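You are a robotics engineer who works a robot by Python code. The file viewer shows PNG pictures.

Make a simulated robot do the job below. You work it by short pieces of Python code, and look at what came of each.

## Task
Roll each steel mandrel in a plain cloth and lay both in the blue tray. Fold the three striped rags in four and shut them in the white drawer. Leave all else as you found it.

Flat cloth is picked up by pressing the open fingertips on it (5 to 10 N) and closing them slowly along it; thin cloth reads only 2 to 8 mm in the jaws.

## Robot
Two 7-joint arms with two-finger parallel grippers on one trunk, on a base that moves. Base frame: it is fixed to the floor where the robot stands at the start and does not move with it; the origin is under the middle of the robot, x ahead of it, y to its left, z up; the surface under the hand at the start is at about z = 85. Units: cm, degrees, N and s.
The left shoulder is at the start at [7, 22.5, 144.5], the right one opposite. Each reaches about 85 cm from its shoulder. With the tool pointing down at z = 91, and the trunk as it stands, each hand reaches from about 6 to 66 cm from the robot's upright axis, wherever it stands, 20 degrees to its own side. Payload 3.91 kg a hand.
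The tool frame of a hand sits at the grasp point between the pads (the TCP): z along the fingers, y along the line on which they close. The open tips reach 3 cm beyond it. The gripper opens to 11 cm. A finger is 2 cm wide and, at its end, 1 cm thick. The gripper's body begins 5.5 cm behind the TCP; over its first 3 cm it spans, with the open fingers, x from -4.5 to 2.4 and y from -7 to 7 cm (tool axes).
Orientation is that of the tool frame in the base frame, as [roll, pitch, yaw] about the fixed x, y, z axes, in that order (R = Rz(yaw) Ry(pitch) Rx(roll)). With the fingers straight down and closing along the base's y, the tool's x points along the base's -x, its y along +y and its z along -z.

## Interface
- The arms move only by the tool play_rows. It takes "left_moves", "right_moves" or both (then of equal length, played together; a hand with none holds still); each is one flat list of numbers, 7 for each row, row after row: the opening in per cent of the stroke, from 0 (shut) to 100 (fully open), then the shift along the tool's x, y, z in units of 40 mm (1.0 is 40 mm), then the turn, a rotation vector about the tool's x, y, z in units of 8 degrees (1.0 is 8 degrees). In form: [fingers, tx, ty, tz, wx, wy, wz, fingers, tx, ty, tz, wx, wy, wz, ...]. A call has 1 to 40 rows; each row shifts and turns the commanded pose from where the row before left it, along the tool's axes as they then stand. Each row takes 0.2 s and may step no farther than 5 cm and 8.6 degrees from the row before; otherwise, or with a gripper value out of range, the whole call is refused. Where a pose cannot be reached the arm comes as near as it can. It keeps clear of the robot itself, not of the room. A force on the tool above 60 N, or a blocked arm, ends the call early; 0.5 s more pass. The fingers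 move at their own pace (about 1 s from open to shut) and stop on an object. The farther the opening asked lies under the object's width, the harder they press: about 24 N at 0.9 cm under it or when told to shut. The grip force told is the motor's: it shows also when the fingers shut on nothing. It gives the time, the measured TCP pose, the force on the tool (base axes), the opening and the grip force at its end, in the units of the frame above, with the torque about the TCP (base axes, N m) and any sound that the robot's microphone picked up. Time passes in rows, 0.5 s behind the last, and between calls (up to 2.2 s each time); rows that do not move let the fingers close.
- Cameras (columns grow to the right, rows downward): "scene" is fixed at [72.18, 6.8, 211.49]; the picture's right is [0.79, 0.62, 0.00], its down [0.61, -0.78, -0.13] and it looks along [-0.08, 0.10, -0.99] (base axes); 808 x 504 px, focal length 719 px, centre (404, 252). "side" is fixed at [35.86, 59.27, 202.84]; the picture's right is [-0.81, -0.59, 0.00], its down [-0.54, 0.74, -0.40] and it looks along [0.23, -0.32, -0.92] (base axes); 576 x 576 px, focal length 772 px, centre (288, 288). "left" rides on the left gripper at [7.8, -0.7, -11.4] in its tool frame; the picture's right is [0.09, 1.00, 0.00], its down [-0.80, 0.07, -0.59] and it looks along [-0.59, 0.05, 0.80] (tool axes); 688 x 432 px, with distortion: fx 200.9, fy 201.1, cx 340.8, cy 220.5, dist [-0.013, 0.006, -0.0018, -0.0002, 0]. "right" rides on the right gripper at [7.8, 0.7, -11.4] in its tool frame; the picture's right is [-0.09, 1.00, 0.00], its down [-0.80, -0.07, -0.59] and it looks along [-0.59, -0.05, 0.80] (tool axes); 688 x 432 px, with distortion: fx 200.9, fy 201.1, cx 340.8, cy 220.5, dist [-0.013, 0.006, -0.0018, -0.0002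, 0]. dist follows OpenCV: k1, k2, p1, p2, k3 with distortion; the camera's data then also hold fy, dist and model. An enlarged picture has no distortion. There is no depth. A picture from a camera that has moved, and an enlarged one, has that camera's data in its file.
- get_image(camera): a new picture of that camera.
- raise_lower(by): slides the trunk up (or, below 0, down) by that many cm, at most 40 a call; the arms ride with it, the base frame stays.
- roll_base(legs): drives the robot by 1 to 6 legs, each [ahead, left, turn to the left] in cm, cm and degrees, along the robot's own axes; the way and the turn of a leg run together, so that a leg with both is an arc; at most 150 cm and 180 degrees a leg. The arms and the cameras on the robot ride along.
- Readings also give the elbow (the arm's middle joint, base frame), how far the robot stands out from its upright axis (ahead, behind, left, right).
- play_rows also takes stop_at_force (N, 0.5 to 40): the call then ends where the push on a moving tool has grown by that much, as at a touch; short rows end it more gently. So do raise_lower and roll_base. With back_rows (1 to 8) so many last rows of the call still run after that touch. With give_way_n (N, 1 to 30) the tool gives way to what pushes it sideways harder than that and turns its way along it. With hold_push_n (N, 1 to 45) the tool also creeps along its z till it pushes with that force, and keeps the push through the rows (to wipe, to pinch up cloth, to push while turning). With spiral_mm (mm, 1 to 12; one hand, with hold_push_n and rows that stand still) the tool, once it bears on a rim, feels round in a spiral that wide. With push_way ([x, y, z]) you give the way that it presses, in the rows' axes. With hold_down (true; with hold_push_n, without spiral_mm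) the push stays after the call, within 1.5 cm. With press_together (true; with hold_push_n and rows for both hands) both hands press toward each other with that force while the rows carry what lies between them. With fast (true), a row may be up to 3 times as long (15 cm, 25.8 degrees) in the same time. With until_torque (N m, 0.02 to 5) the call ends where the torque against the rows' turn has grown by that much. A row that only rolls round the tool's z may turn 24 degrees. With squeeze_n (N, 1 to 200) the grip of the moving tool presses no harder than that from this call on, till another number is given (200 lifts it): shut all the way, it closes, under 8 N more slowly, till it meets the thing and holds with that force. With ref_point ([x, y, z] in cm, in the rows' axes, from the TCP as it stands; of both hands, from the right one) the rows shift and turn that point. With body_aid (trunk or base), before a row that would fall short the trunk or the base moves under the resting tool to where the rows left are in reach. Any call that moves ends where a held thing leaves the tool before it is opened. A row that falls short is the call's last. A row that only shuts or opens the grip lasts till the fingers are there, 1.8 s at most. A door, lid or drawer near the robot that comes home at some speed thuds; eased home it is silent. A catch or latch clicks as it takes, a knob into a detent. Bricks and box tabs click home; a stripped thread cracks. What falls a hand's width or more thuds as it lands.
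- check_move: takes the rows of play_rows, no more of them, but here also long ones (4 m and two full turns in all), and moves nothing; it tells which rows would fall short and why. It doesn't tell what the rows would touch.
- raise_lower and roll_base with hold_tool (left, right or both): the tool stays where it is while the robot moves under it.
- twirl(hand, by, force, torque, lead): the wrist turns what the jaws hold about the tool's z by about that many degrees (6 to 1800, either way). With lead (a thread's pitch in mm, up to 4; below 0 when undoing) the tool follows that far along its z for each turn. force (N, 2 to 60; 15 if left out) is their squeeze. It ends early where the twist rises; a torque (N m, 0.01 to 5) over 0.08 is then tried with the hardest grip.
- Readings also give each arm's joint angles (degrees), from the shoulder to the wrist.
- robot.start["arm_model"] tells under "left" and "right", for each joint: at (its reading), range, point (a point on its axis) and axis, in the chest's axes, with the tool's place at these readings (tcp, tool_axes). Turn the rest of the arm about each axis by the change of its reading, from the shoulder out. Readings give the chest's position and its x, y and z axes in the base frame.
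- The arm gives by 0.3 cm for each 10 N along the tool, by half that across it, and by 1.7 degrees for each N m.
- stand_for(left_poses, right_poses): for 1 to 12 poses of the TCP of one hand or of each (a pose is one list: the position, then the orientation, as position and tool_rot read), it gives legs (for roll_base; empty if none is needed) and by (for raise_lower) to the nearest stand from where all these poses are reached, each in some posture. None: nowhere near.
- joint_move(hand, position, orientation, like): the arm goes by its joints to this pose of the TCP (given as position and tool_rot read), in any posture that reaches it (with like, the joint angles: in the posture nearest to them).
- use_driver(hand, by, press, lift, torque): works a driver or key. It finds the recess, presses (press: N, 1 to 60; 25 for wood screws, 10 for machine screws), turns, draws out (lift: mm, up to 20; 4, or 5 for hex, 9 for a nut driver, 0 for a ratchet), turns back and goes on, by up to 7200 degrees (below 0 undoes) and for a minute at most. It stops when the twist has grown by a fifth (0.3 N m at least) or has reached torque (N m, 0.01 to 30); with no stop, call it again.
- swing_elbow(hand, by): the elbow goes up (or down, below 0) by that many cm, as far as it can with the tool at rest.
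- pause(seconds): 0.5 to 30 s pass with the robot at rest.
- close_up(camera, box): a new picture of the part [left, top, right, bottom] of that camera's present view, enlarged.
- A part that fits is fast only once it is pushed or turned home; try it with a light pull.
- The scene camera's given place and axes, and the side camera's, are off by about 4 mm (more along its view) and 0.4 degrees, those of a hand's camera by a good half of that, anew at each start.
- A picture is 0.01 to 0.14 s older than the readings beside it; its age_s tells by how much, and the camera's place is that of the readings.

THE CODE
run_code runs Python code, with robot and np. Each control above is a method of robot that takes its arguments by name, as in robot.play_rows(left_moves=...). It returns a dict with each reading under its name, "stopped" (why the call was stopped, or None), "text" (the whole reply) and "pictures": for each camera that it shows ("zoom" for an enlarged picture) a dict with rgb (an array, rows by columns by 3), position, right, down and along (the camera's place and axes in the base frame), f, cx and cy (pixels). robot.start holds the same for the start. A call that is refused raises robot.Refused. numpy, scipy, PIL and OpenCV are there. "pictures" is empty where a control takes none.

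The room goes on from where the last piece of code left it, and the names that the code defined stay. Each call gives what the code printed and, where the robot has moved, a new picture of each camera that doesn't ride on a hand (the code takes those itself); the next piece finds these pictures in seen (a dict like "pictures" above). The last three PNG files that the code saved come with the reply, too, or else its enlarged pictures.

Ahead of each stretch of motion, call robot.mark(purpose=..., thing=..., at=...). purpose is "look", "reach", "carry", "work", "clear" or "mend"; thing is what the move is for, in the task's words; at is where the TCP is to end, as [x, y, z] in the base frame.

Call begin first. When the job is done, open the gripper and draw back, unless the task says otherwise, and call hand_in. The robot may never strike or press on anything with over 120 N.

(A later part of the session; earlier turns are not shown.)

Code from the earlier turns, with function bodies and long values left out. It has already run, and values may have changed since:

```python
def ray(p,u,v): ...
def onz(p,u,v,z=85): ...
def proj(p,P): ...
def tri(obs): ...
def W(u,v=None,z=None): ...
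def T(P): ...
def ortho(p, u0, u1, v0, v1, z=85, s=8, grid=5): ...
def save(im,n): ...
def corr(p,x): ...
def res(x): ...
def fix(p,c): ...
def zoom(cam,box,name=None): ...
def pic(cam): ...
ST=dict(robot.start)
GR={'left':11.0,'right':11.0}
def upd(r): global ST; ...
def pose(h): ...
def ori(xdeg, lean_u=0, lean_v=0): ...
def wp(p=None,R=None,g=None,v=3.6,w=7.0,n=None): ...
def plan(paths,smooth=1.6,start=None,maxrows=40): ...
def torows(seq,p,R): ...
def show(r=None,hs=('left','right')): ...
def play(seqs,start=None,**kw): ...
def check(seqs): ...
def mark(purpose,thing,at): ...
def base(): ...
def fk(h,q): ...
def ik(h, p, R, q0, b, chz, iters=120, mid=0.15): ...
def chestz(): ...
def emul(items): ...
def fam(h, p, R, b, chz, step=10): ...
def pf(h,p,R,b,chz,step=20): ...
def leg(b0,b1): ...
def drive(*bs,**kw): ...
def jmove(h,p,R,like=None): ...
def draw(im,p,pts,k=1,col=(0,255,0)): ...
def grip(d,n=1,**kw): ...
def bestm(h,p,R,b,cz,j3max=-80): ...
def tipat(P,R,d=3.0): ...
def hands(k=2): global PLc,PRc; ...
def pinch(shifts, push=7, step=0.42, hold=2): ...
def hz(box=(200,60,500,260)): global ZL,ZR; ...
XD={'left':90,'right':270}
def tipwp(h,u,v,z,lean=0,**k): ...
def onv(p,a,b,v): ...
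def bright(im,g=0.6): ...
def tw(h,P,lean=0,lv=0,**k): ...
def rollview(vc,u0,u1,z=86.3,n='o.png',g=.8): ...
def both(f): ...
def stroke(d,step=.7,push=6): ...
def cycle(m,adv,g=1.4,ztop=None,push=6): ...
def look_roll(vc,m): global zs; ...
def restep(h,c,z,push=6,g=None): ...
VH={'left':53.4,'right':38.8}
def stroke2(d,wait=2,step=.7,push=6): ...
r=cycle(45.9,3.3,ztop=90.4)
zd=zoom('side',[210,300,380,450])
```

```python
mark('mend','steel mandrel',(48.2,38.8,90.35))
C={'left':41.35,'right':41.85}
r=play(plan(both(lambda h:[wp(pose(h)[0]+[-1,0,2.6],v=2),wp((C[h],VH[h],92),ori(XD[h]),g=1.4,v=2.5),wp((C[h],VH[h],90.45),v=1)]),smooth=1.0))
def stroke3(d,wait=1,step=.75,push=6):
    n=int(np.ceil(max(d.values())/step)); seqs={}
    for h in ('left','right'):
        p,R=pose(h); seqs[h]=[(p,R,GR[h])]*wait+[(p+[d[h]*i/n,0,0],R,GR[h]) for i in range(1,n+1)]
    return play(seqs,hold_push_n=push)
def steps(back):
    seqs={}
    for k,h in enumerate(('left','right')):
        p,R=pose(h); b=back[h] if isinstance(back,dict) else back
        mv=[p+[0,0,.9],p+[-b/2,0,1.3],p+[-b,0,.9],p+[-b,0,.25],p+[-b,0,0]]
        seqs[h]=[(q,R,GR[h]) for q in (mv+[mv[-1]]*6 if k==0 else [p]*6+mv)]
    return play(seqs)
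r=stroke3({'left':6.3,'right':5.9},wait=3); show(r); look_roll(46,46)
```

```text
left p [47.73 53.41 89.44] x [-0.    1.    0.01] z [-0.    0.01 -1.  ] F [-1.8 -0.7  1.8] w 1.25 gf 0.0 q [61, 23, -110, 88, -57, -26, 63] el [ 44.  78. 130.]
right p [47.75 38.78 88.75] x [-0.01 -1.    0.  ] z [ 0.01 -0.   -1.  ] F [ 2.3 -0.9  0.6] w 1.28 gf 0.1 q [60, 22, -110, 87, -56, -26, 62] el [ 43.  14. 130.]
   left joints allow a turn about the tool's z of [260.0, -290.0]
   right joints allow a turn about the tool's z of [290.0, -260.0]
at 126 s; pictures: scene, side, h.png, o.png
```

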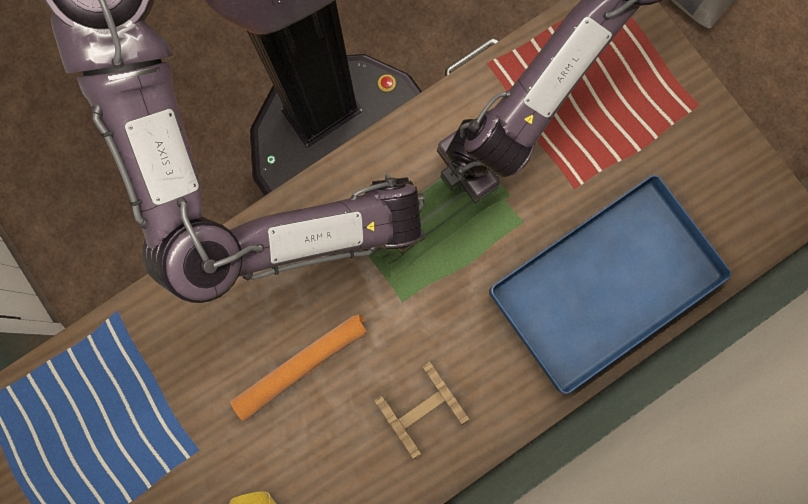

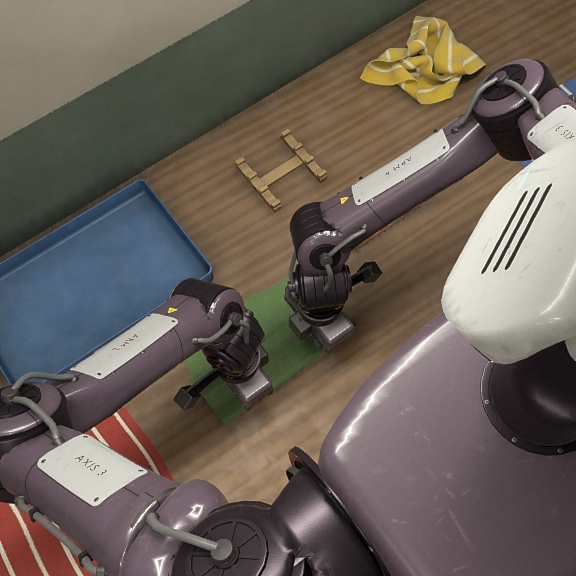

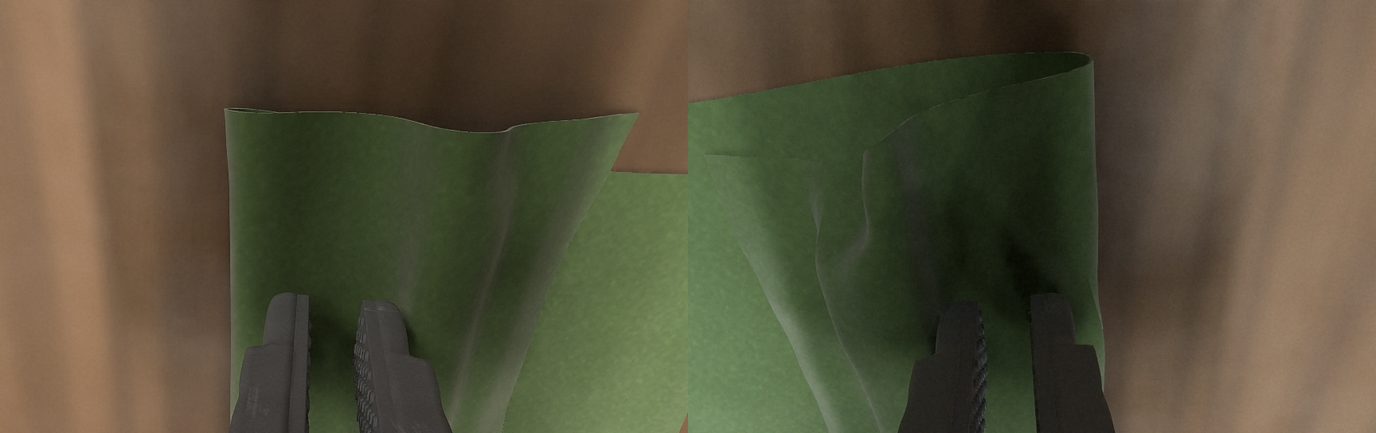

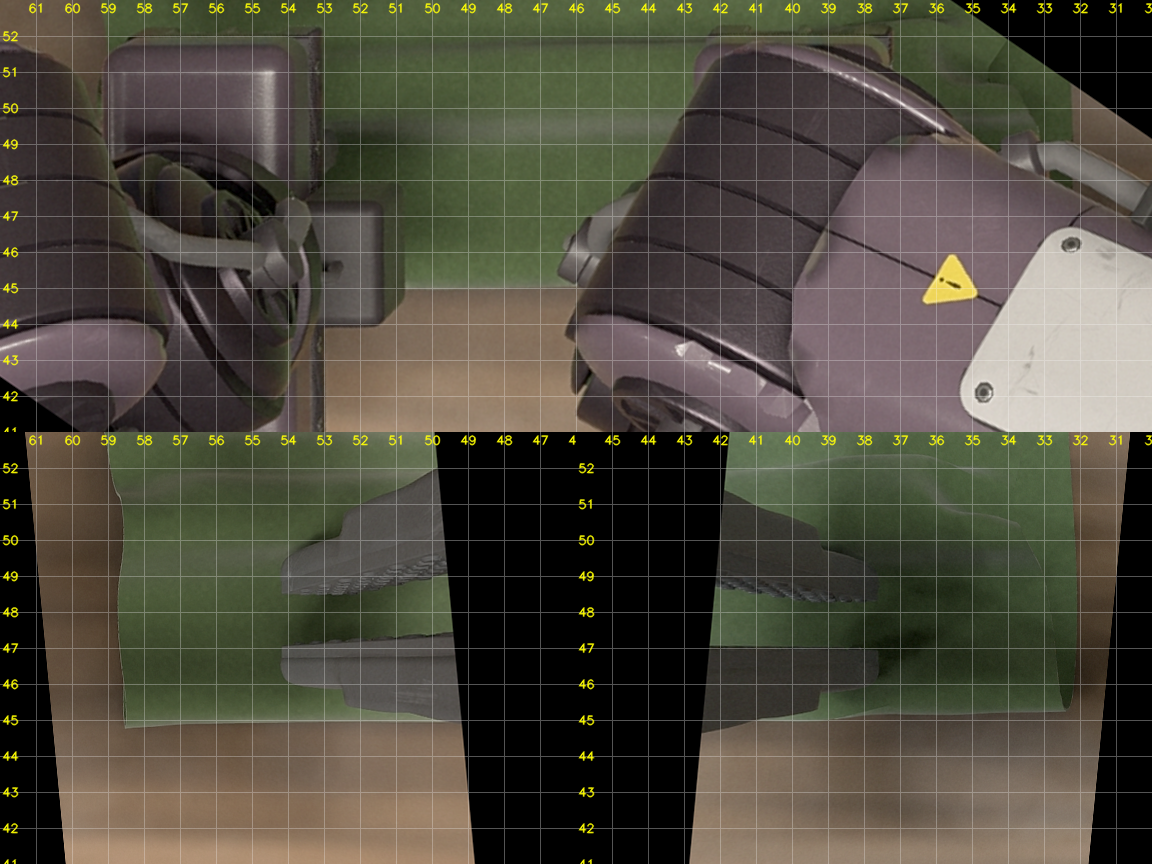

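```python
show(); print(GR)
hands()
zs=zoom('scene',[350,150,540,320]); zd=zoom('side',[165,255,380,450])
save(bright(np.vstack([ortho(zs,42,62,30,62,z=86,s=25,grid=1),ortho(zd,42,62,30,62,z=86,s=25,grid=1)]),.7),'o.png')
```

```text
left p [47.73 53.41 89.44] x [-0.    1.    0.01] z [-0.    0.01 -1.  ] F [-1.8 -0.7  1.8] w 1.25 gf 0.0 q [61, 23, -110, 88, -57, -26, 63] el [ 44.  78. 130.]
right p [47.75 38.78 88.75] x [-0.01 -1.    0.  ] z [ 0.01 -0.   -1.  ] F [ 2.3 -0.9  0.6] w 1.28 gf 0.1 q [60, 22, -110, 87, -56, -26, 62] el [ 43.  14. 130.]
{'left': 1.4, 'right': 1.4}
at 126 s; pictures: l.png, r.png, o.png
```

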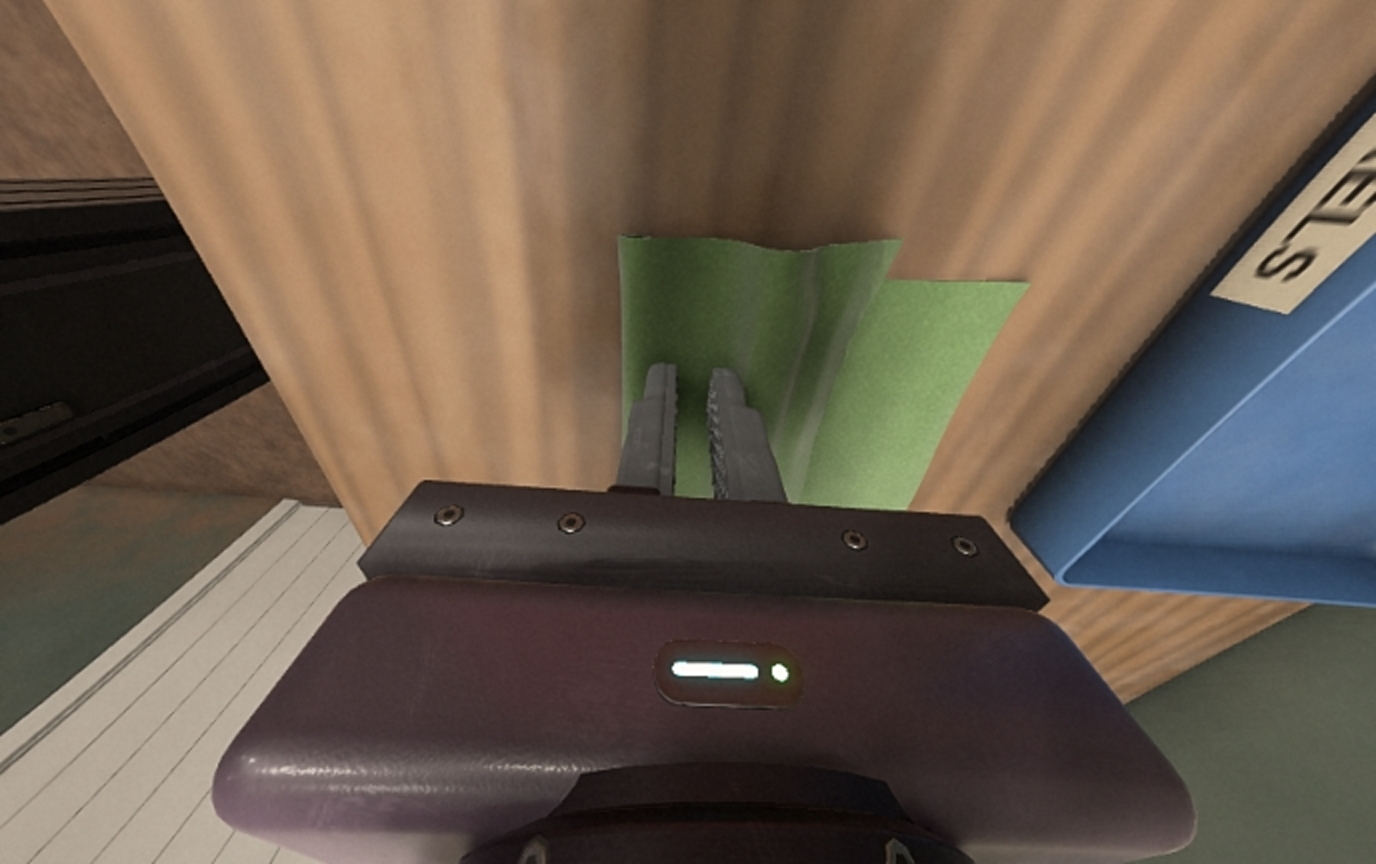

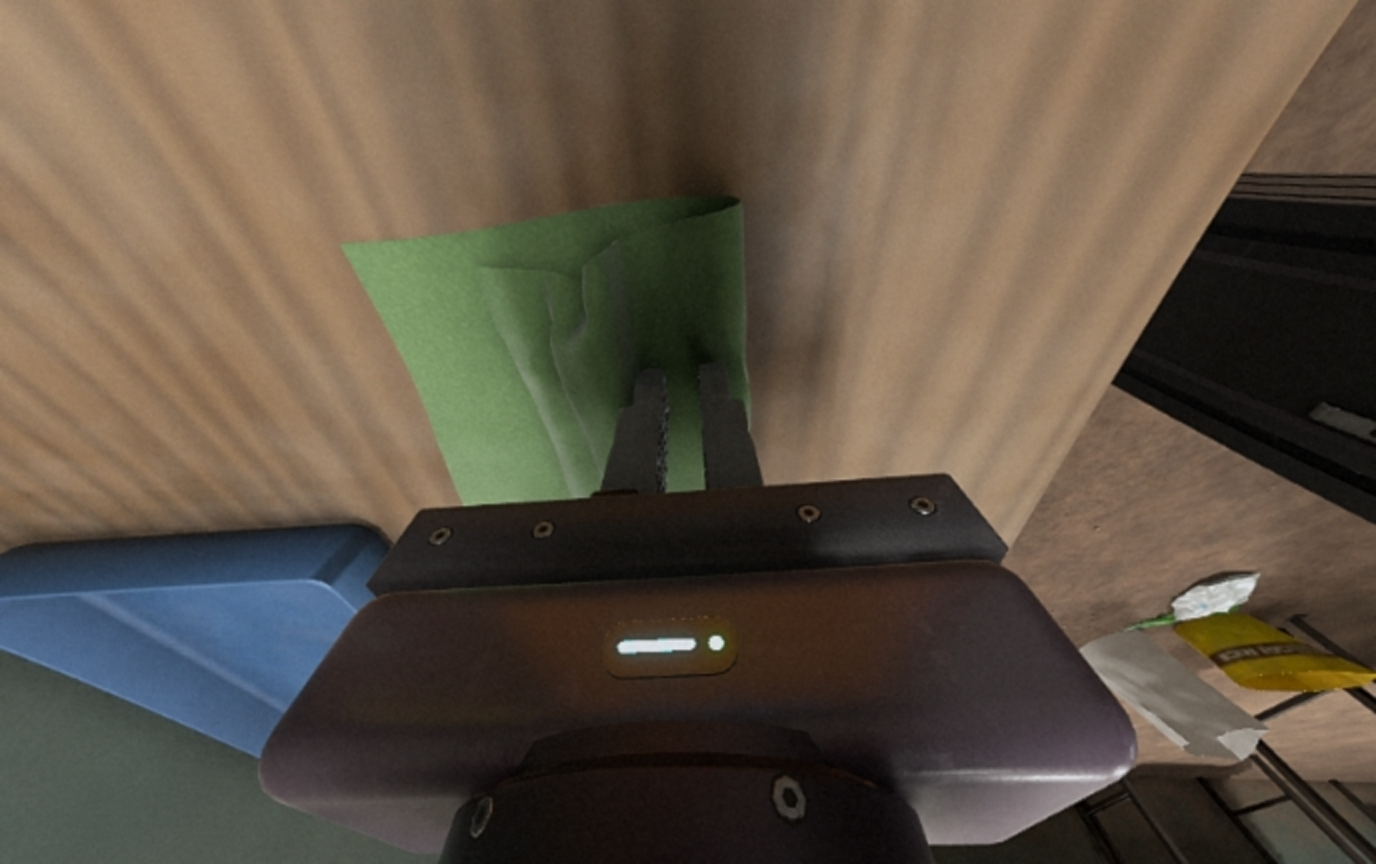

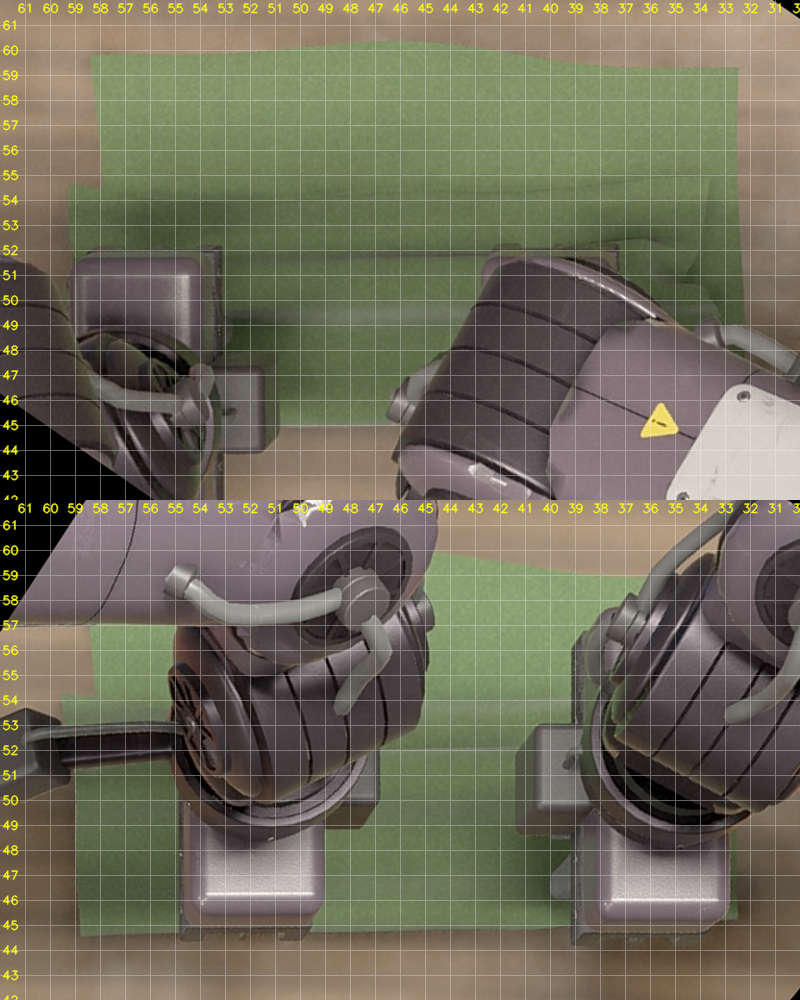

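```python
C={'left':50.65,'right':50.85}
mark('mend','steel mandrel',(50.85,38.8,88.75))
s=plan(both(lambda h:[wp((47.7,VH[h],92),v=1.6),wp((C[h],VH[h],92.2),ori(XD[h]),g=4.2,n=3),wp((C[h],VH[h],88.75),v=1.0)]),smooth=1.0)
r=play(s); show(r); hz((260,80,440,230)); h0=np.hstack([ZL['rgb'],ZR['rgb']]); save(bright(h0,.7),'h.png')
```

```text
left p [50.55 53.39 88.73] x [0.01 1.   0.  ] z [ 0. -0. -1.] F [-0.4 -1.1  1.8] w 4.23 gf 0.1 q [61, 21, -109, 82, -56, -23, 58] el [ 44.  78. 130.]
right p [50.87 38.76 88.72] x [-0. -1. -0.] z [-0.  0. -1.] F [1.3 0.6 1.7] w 4.18 gf 0.1 q [61, 20, -109, 81, -56, -22, 58] el [ 44.  15. 130.]
   left joints allow a turn about the tool's z of [250.0, -280.0]
   right joints allow a turn about the tool's z of [280.0, -250.0]
at 129 s; pictures: scene, side, h.png
```

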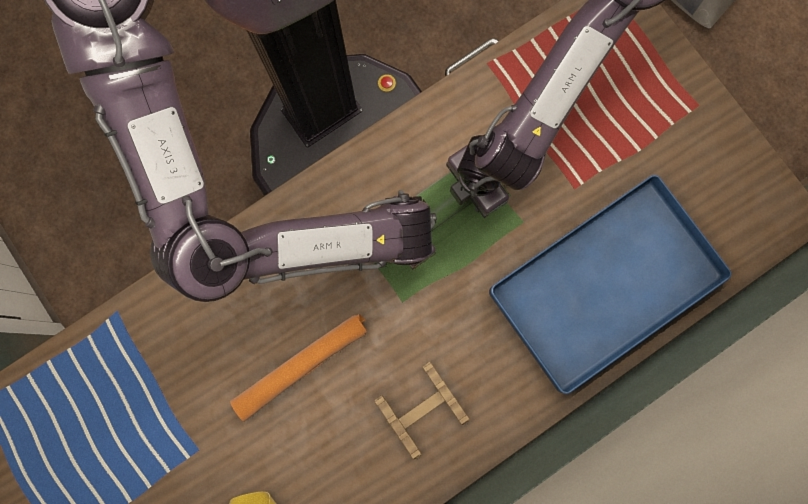

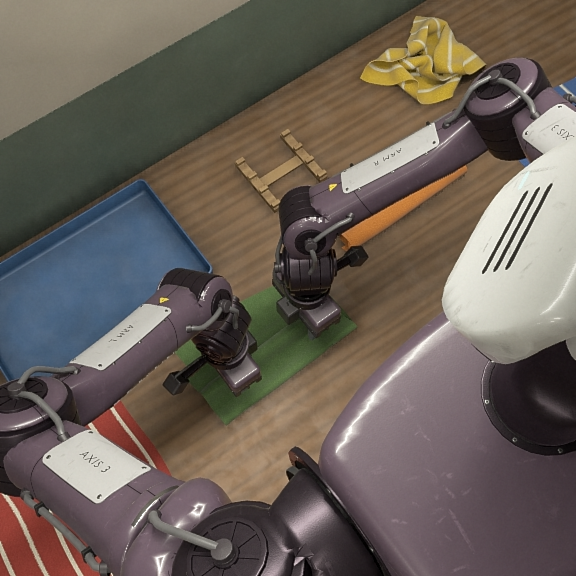

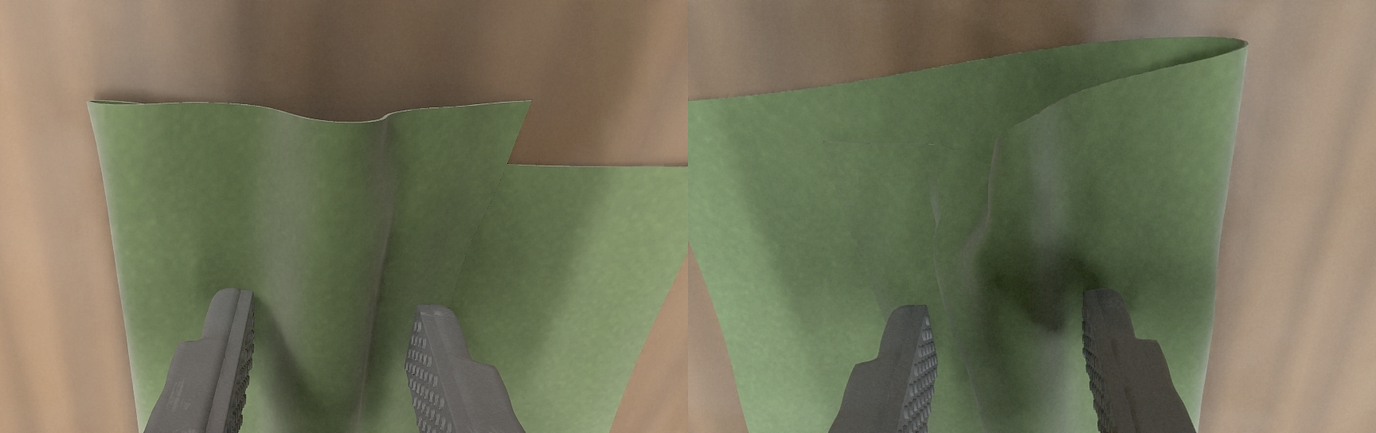

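```python
r=grip({'left':0,'right':0}); show(r)
if all(2.1<ST[h+'_gripper_width']<2.9 for h in XD):
    mark('mend','steel mandrel',(41.3,38.8,88.8))
    s=plan(both(lambda h:[wp((C[h]-.5,VH[h],89.7),v=.8),wp((41.9,VH[h],89.6),v=1.2),wp((41.2,VH[h],88.75),v=.6)]),smooth=1.2)
    r=play(s); show(r); look_roll(46,43)
```

```text
left p [50.65 53.38 88.76] x [0. 1. 0.] z [-0.  0. -1.] F [ 0.3 -0.6  1.2] w 2.32 gf 23.7 q [61, 21, -109, 82, -57, -23, 59] el [ 44.  77. 130.]
right p [50.89 38.77 88.75] x [ 0. -1. -0.] z [-0.01  0.   -1.  ] F [-1.3 -0.2  1.1] w 2.32 gf 23.7 q [61, 20, -109, 81, -57, -22, 58] el [ 44.  15. 130.]
   left_mean force [-0.53, -0.6, 1.76]
   right_mean force [-0.36, 0.11, 1.19]
   left joints allow a turn about the tool's z of [250.0, -280.0]
   right joints allow a turn about the tool's z of [280.0, -250.0]
left p [41.21 53.43 88.81] x [ 0.  1. -0.] z [-0. -0. -1.] F [-0.6 -1.7 -0.2] w 2.32 gf 24.2 q [57, 25, -112, 97, -56, -34, 67] el [ 42.  80. 129.]
right p [41.25 38.8  88.75] x [-0.   -1.   -0.01] z [-0.    0.01 -1.  ] F [2.3 1.6 1.8] w 2.32 gf 24.0 q [57, 25, -112, 96, -55, -33, 67] el [ 42.  13. 129.]
   left joints allow a turn about the tool's z of [260.0, -290.0]
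   right joints allow a turn about the tool's z of [290.0, -260.0]
at 132 s; pictures: scene, side, h.png, o.png
```

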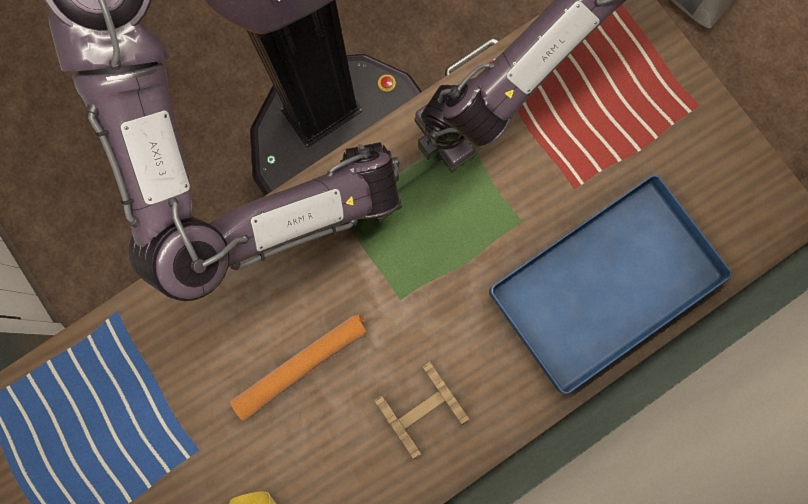

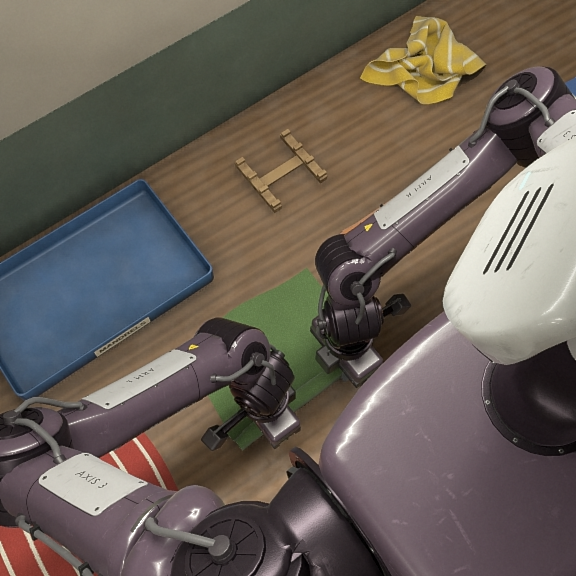

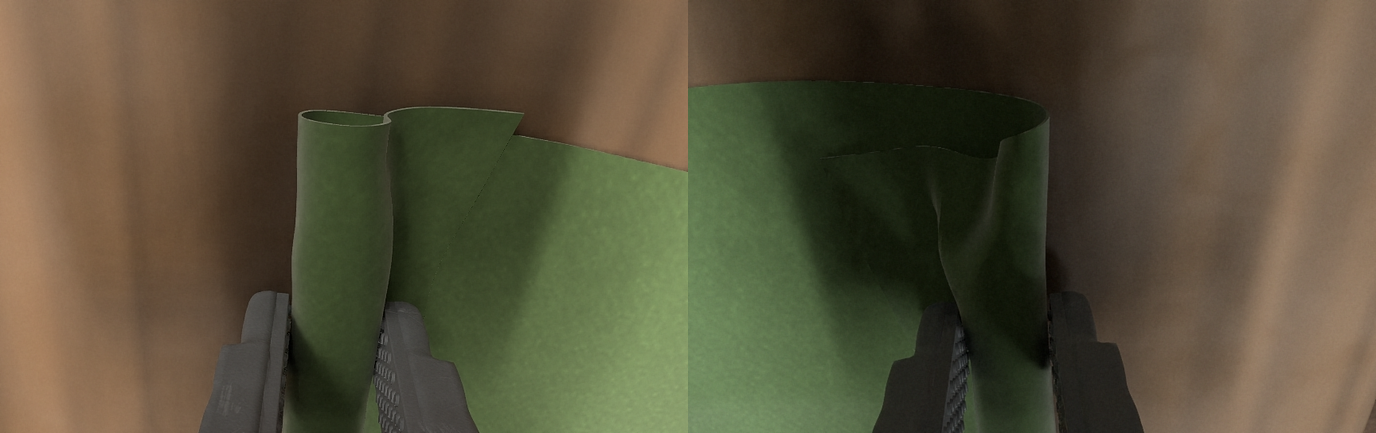

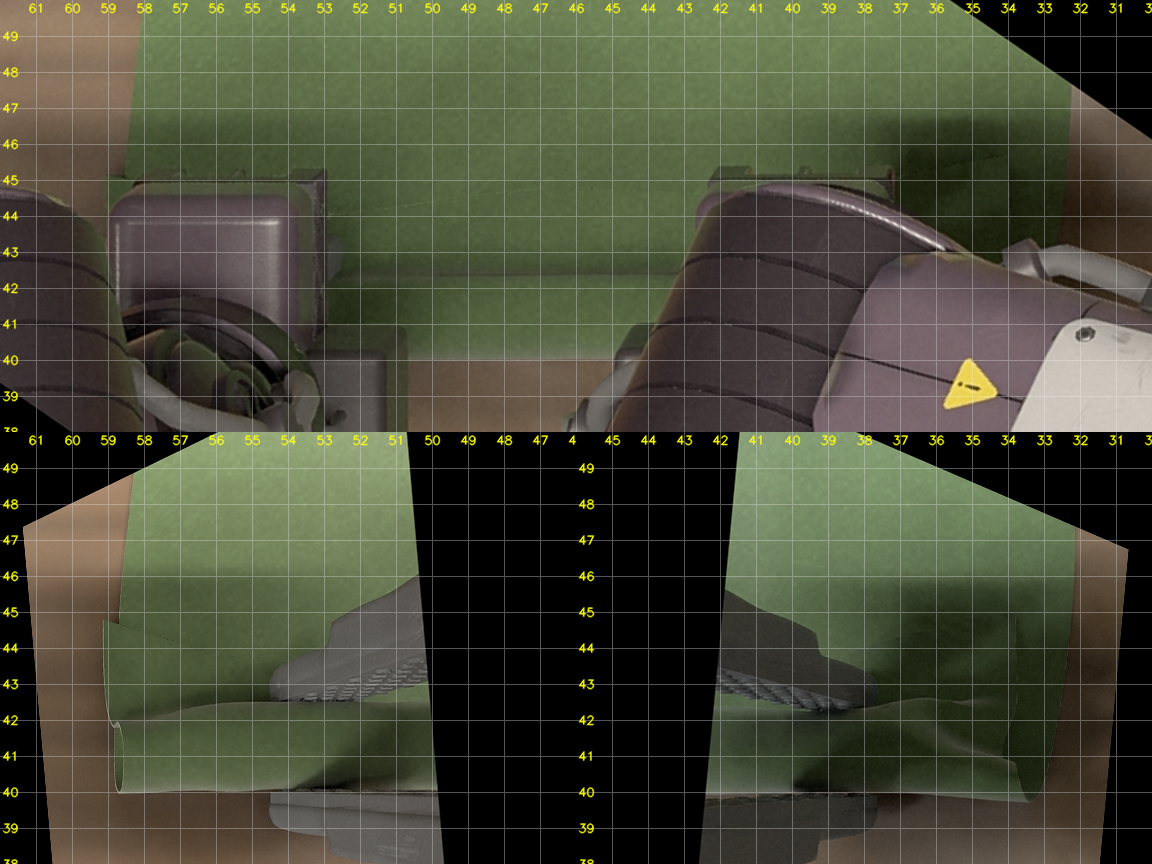

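```python
mark('work','steel mandrel',(45.5,38.8,90.4))
r=play(plan(both(lambda h:[wp(g=3.0,n=3),wp((41.25,VH[h],91.4),v=1.2),wp((40.05,VH[h],91.5),ori(XD[h]),g=1.5,n=2),wp(n=1),wp((40.05,VH[h],90.45),v=.7)]),smooth=1.0)); show(r)
r=stroke3({'left':5.3,'right':5.3},wait=3); show(r); look_roll(46,44)
```

```text
left p [39.98 53.46 90.4 ] x [ 0.  1. -0.] z [-0. -0. -1.] F [-0.  -0.2  3.7] w 1.48 gf 0.0 q [58, 26, -112, 101, -58, -35, 70] el [ 42.  80. 129.]
right p [39.97 38.78 90.34] x [ 0. -1.  0.] z [ 0.01 -0.   -1.  ] F [-0.1  0.4 -0.1] w 1.51 gf 0.0 q [57, 26, -111, 101, -58, -36, 70] el [ 42.  12. 129.]
   left joints allow a turn about the tool's z of [260.0, -300.0]
   right joints allow a turn about the tool's z of [300.0, -260.0]
left p [45.35 53.39 90.47] x [-0.  1. -0.] z [-0. -0. -1.] F [-1.9  0.7  8.5] w 1.51 gf 0.1 q [60, 25, -109, 94, -59, -29, 66] el [ 43.  79. 130.]
right p [45.29 38.88 90.39] x [ 0.01 -1.    0.  ] z [ 0. -0. -1.] F [-0.3 -0.5  8.5] w 1.57 gf 0.0 q [59, 24, -108, 93, -59, -30, 65] el [ 43.  13. 130.]
   left joints allow a turn about the tool's z of [260.0, -300.0]
   right joints allow a turn about the tool's z of [300.0, -260.0]
at 139 s; pictures: scene, side, h.png, o.png
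```

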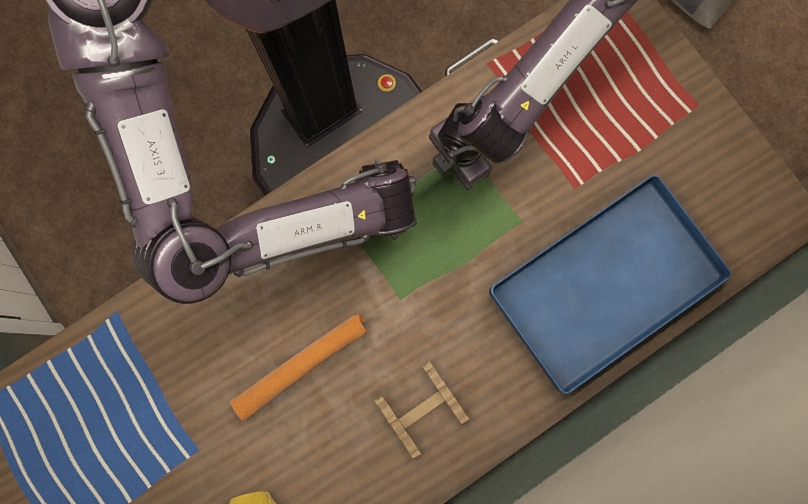

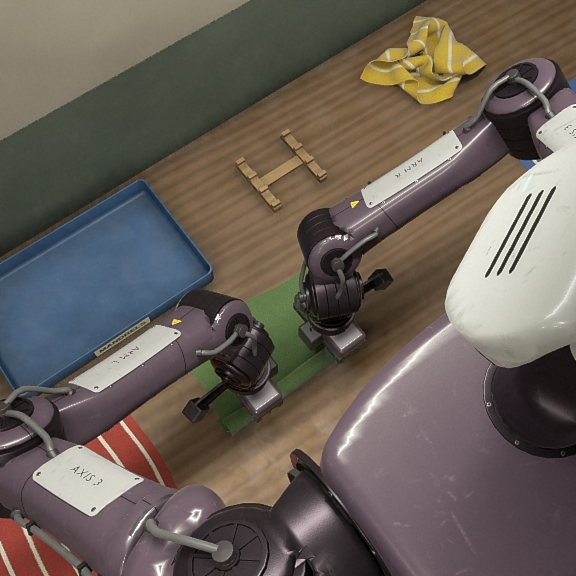

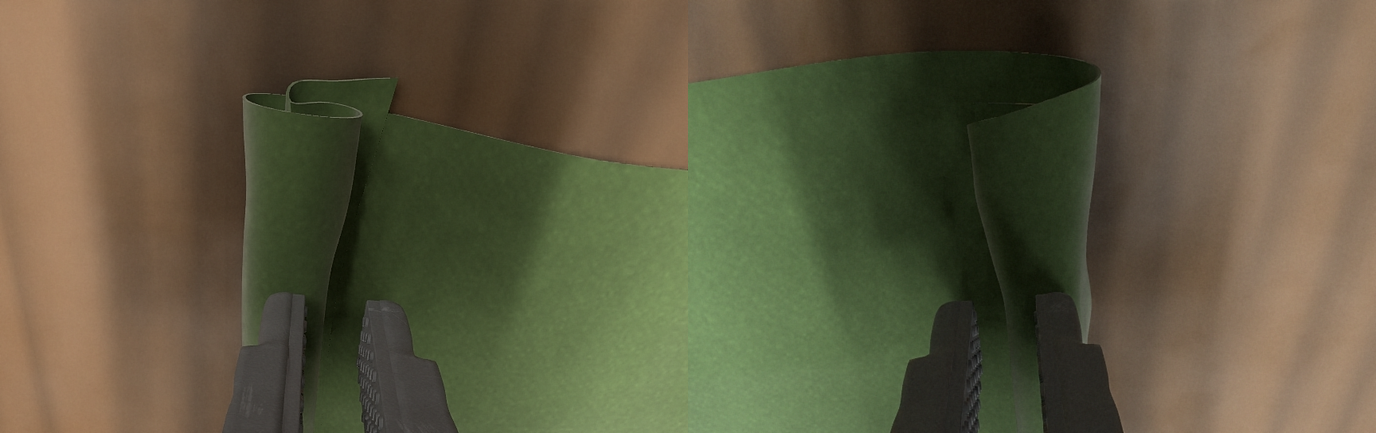

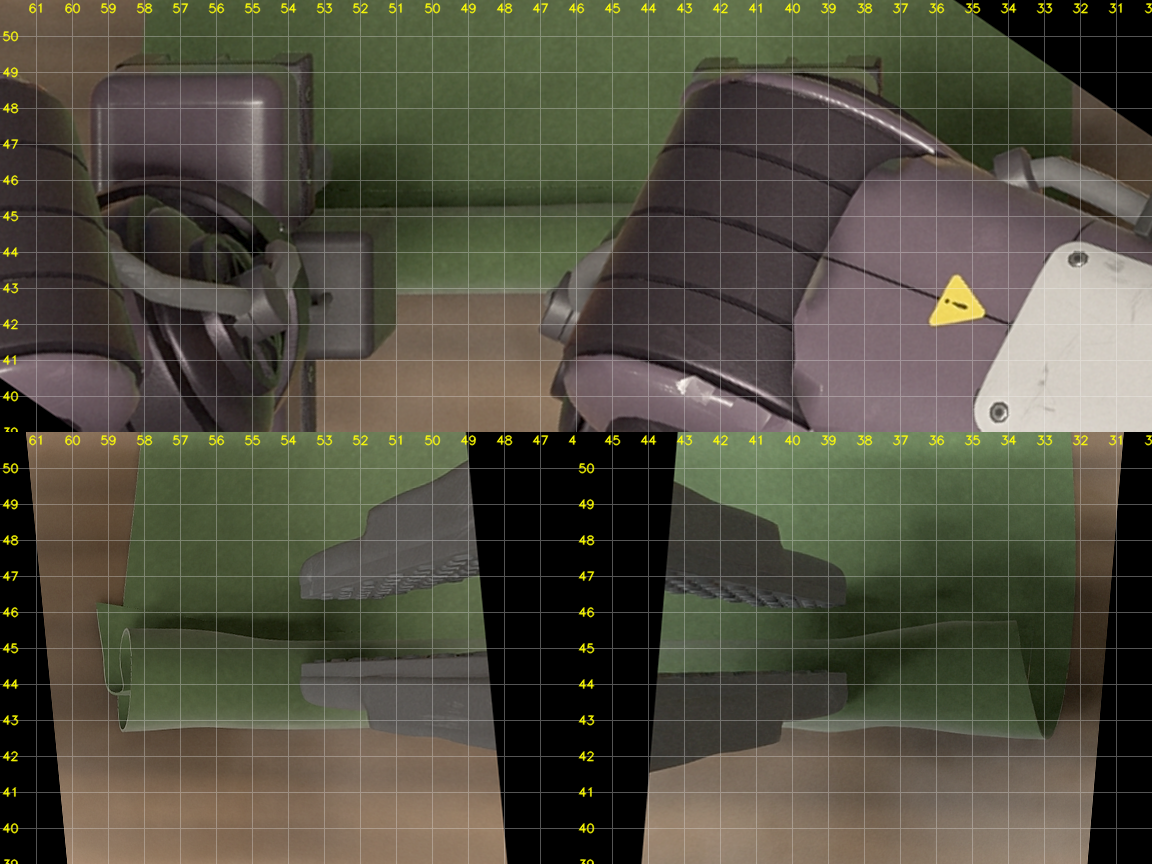

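```python
mark('work','steel mandrel',(48.2,38.8,90.4))
r=steps(2.7); show(r)
r=stroke3({'left':5.6,'right':5.6},wait=0); show(r); look_roll(46,47)
```

```text
left p [42.64 53.43 90.47] x [-0.01  1.   -0.  ] z [ 0.01 -0.   -1.  ] F [0.1 0.8 8.5] w 1.51 gf 0.0 q [58, 26, -110, 98, -58, -33, 68] el [ 42.  80. 129.]
right p [42.54 38.79 90.37] x [ 0.01 -1.    0.  ] z [ 0.01 -0.   -1.  ] F [ 0.9 -1.9 10.8] w 1.57 gf 0.1 q [58, 26, -109, 97, -59, -33, 67] el [ 42.  12. 129.]
   left joints allow a turn about the tool's z of [260.0, -300.0]
   right joints allow a turn about the tool's z of [300.0, -260.0]
left p [48.21 53.42 90.42] x [-0.  1. -0.] z [-0. -0. -1.] F [-2.1 -0.1  5.8] w 1.48 gf 0.1 q [60, 24, -107, 89, -59, -26, 62] el [ 43.  79. 130.]
right p [48.17 38.86 90.37] x [ 0.01 -1.    0.  ] z [-0. -0. -1.] F [-0.6 -3.3 10.6] w 1.59 gf 0.1 q [60, 23, -106, 88, -60, -27, 61] el [ 43.  13. 130.]
   left joints allow a turn about the tool's z of [260.0, -290.0]
   right joints allow a turn about the tool's z of [290.0, -260.0]
at 144 s; pictures: scene, side, h.png, o.png
```

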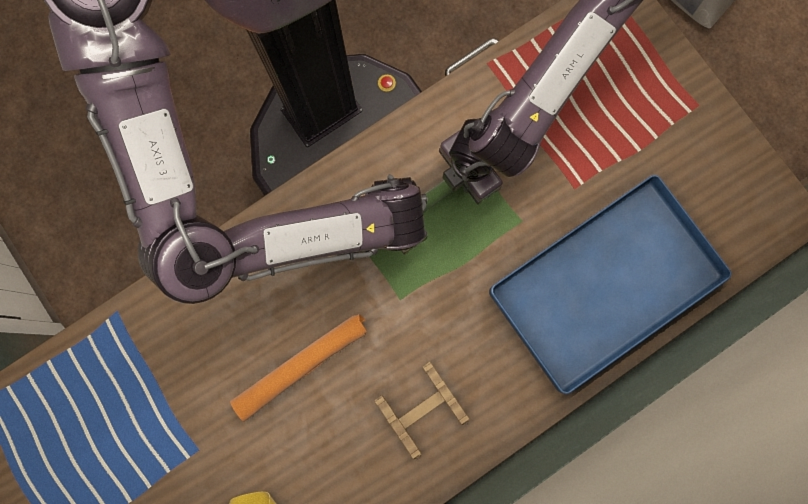

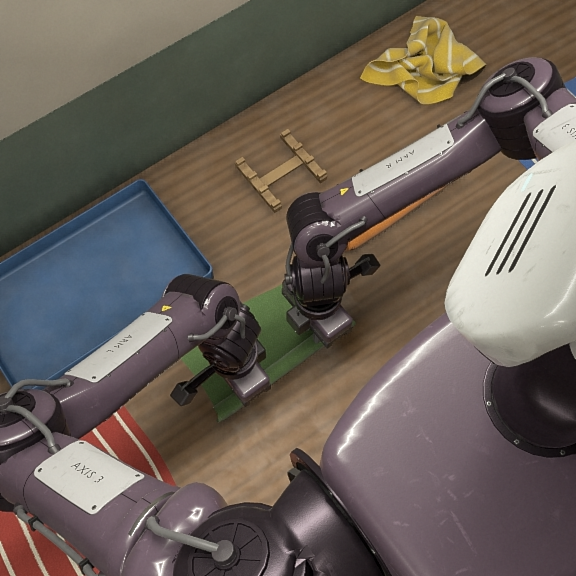

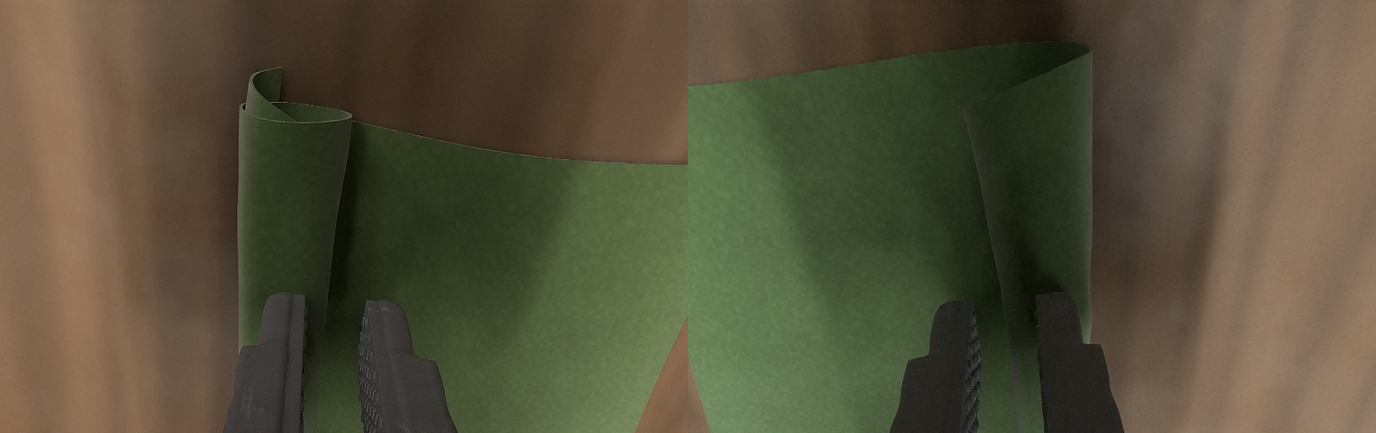

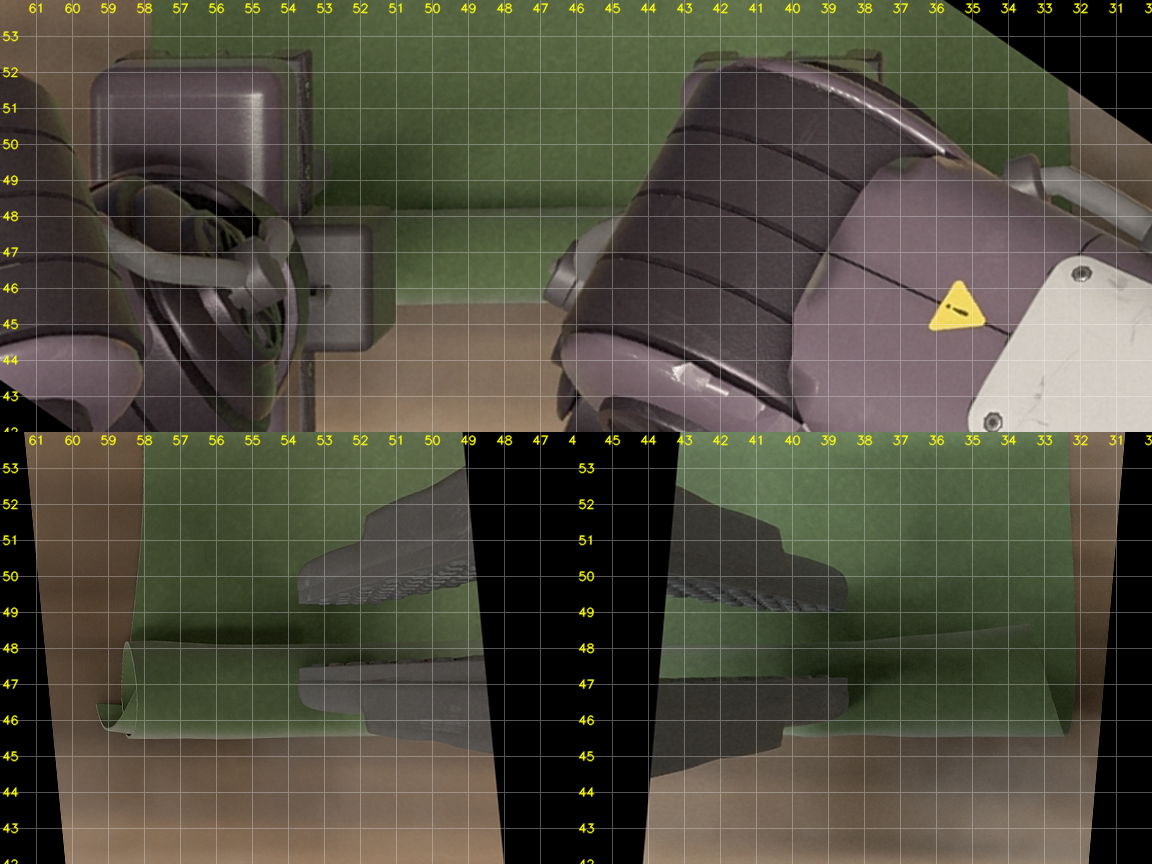

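```python
def ok(): return all(pose(h)[0][2]>90.2 and T(ST[h+'_ft_force'])[2]>2.5 for h in XD)
for k in range(2):
    mark('work','steel mandrel',pose('right')[0]+[2.85,0,0])
    r=steps(2.82)
    if not ok(): print('lost after steps'); break
    r=stroke3({'left':5.65,'right':5.65},wait=0); show(r)
    if not ok(): print('lost'); break
look_roll(46,52)
```

```text
left p [51.06 53.43 90.48] x [-0.  1. -0.] z [ 0. -0. -1.] F [-1.7  0.1  5. ] w 1.48 gf 0.2 q [61, 23, -105, 84, -60, -24, 59] el [ 44.  78. 130.]
right p [51.04 38.89 90.37] x [ 0. -1.  0.] z [ 0. -0. -1.] F [ 0.3 -2.   8.6] w 1.48 gf 0.0 q [60, 22, -104, 83, -61, -24, 58] el [ 44.  14. 130.]
   left joints allow a turn about the tool's z of [250.0, -290.0]
   right joints allow a turn about the tool's z of [290.0, -250.0]
left p [53.96 53.48 90.54] x [-0.  1. -0.] z [-0. -0. -1.] F [-0.6 -0.1  7.7] w 1.48 gf 0.4 q [61, 21, -103, 78, -61, -21, 55] el [ 44.  77. 130.]
right p [53.93 38.9  90.47] x [ 0. -1.  0.] z [ 0. -0. -1.] F [-0.3 -2.   7.3] w 1.51 gf 0.1 q [61, 20, -102, 77, -61, -22, 54] el [ 44.  15. 130.]
   left joints allow a turn about the tool's z of [250.0, -280.0]
   right joints allow a turn about the tool's z of [280.0, -250.0]
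at 155 s; pictures: scene, side, h.png, o.png
```

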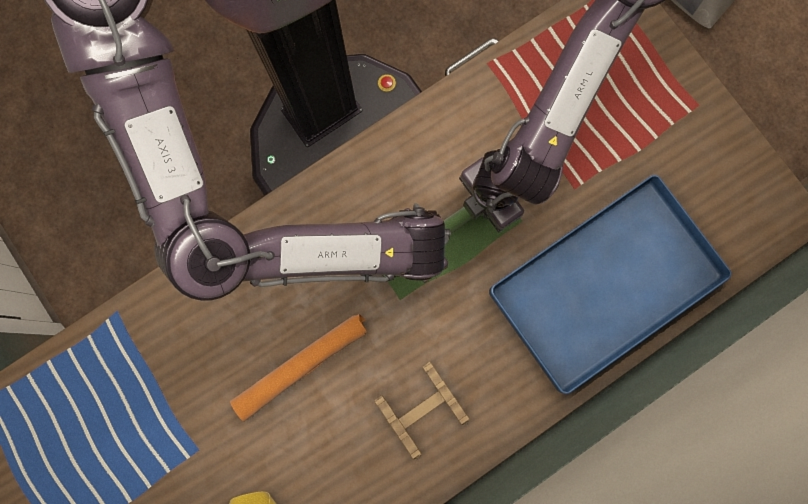

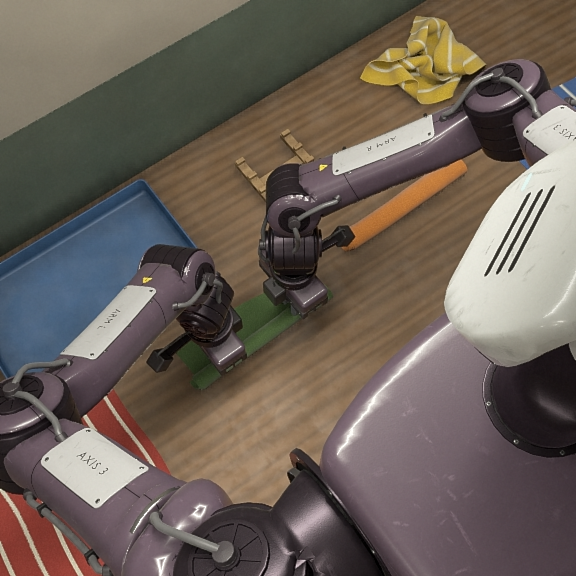

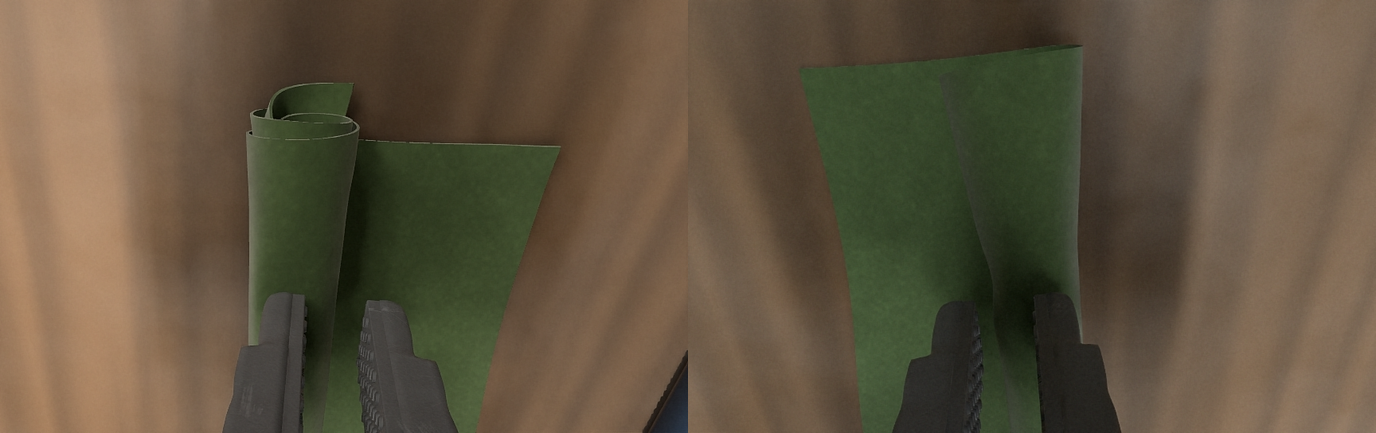

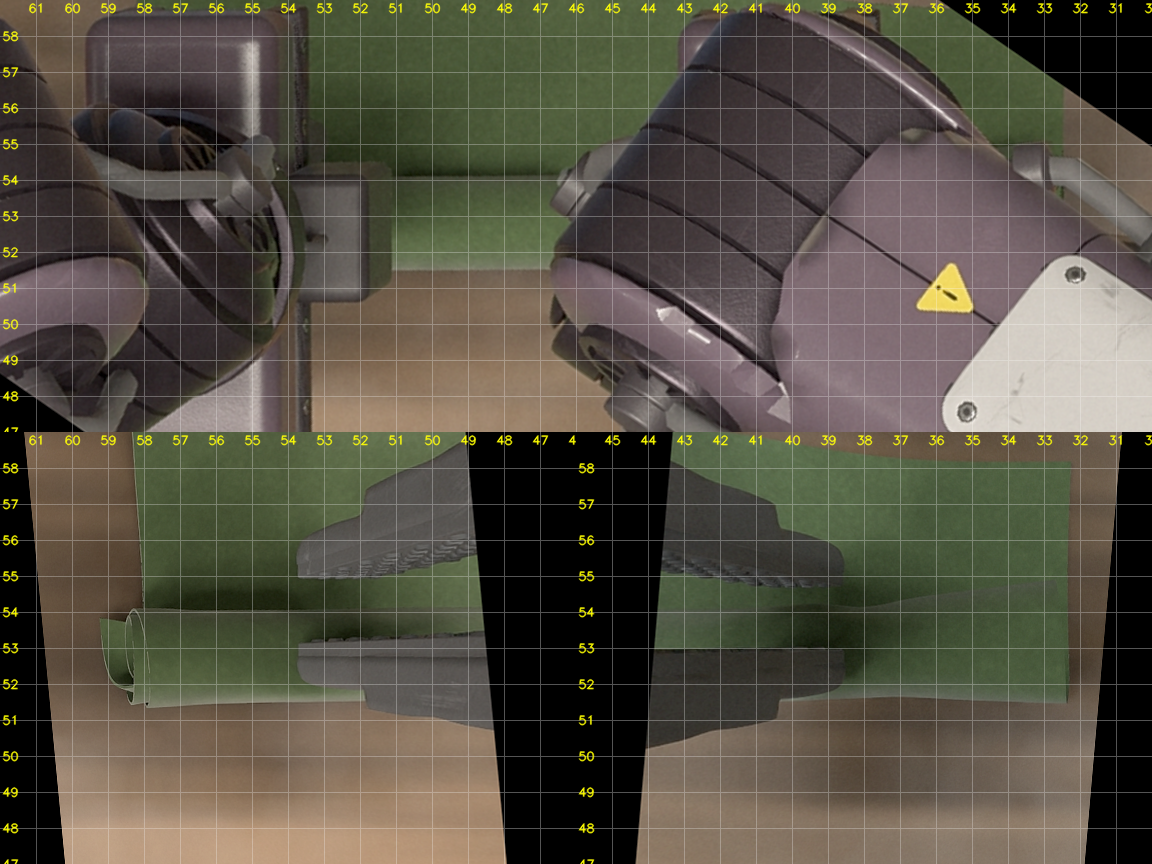

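```python
mark('work','steel mandrel',(57.2,38.8,90.5))
r=steps(2.6)
if ok(): r=stroke3({'left':5.8,'right':5.8},wait=0); show(r)
if ok(): r=steps(2.8)
if ok(): r=stroke3({'left':3.4,'right':3.4},wait=0); show(r)
look_roll(46,56)
```

```text
left p [57.14 53.48 90.6 ] x [-0.01  1.   -0.  ] z [-0. -0. -1.] F [-2.2  1.7  8.8] w 1.48 gf 0.3 q [62, 18, -102, 70, -61, -18, 51] el [ 45.  76. 130.]
right p [57.09 38.96 90.52] x [ 0.01 -1.    0.  ] z [-0. -0. -1.] F [-1.  -1.7  8.3] w 1.51 gf 0.5 q [61, 17, -101, 70, -62, -19, 50] el [ 44.  17. 130.]
   left joints allow a turn about the tool's z of [250.0, -270.0]
   right joints allow a turn about the tool's z of [270.0, -250.0]
left p [57.66 53.5  90.49] x [-0.  1. -0.] z [-0. -0. -1.] F [-1.8  0.4  2.1] w 1.48 gf 0.5 q [61, 18, -101, 70, -62, -19, 50] el [ 45.  76. 130.]
right p [57.69 38.97 90.42] x [ 0. -1.  0.] z [ 0. -0. -1.] F [-0.9 -0.3  2.6] w 1.48 gf 0.0 q [61, 17, -100, 68, -62, -19, 49] el [ 44.  17. 130.]
   left joints allow a turn about the tool's z of [250.0, -270.0]
   right joints allow a turn about the tool's z of [270.0, -250.0]
at 163 s; pictures: scene, side, h.png, o.png
```

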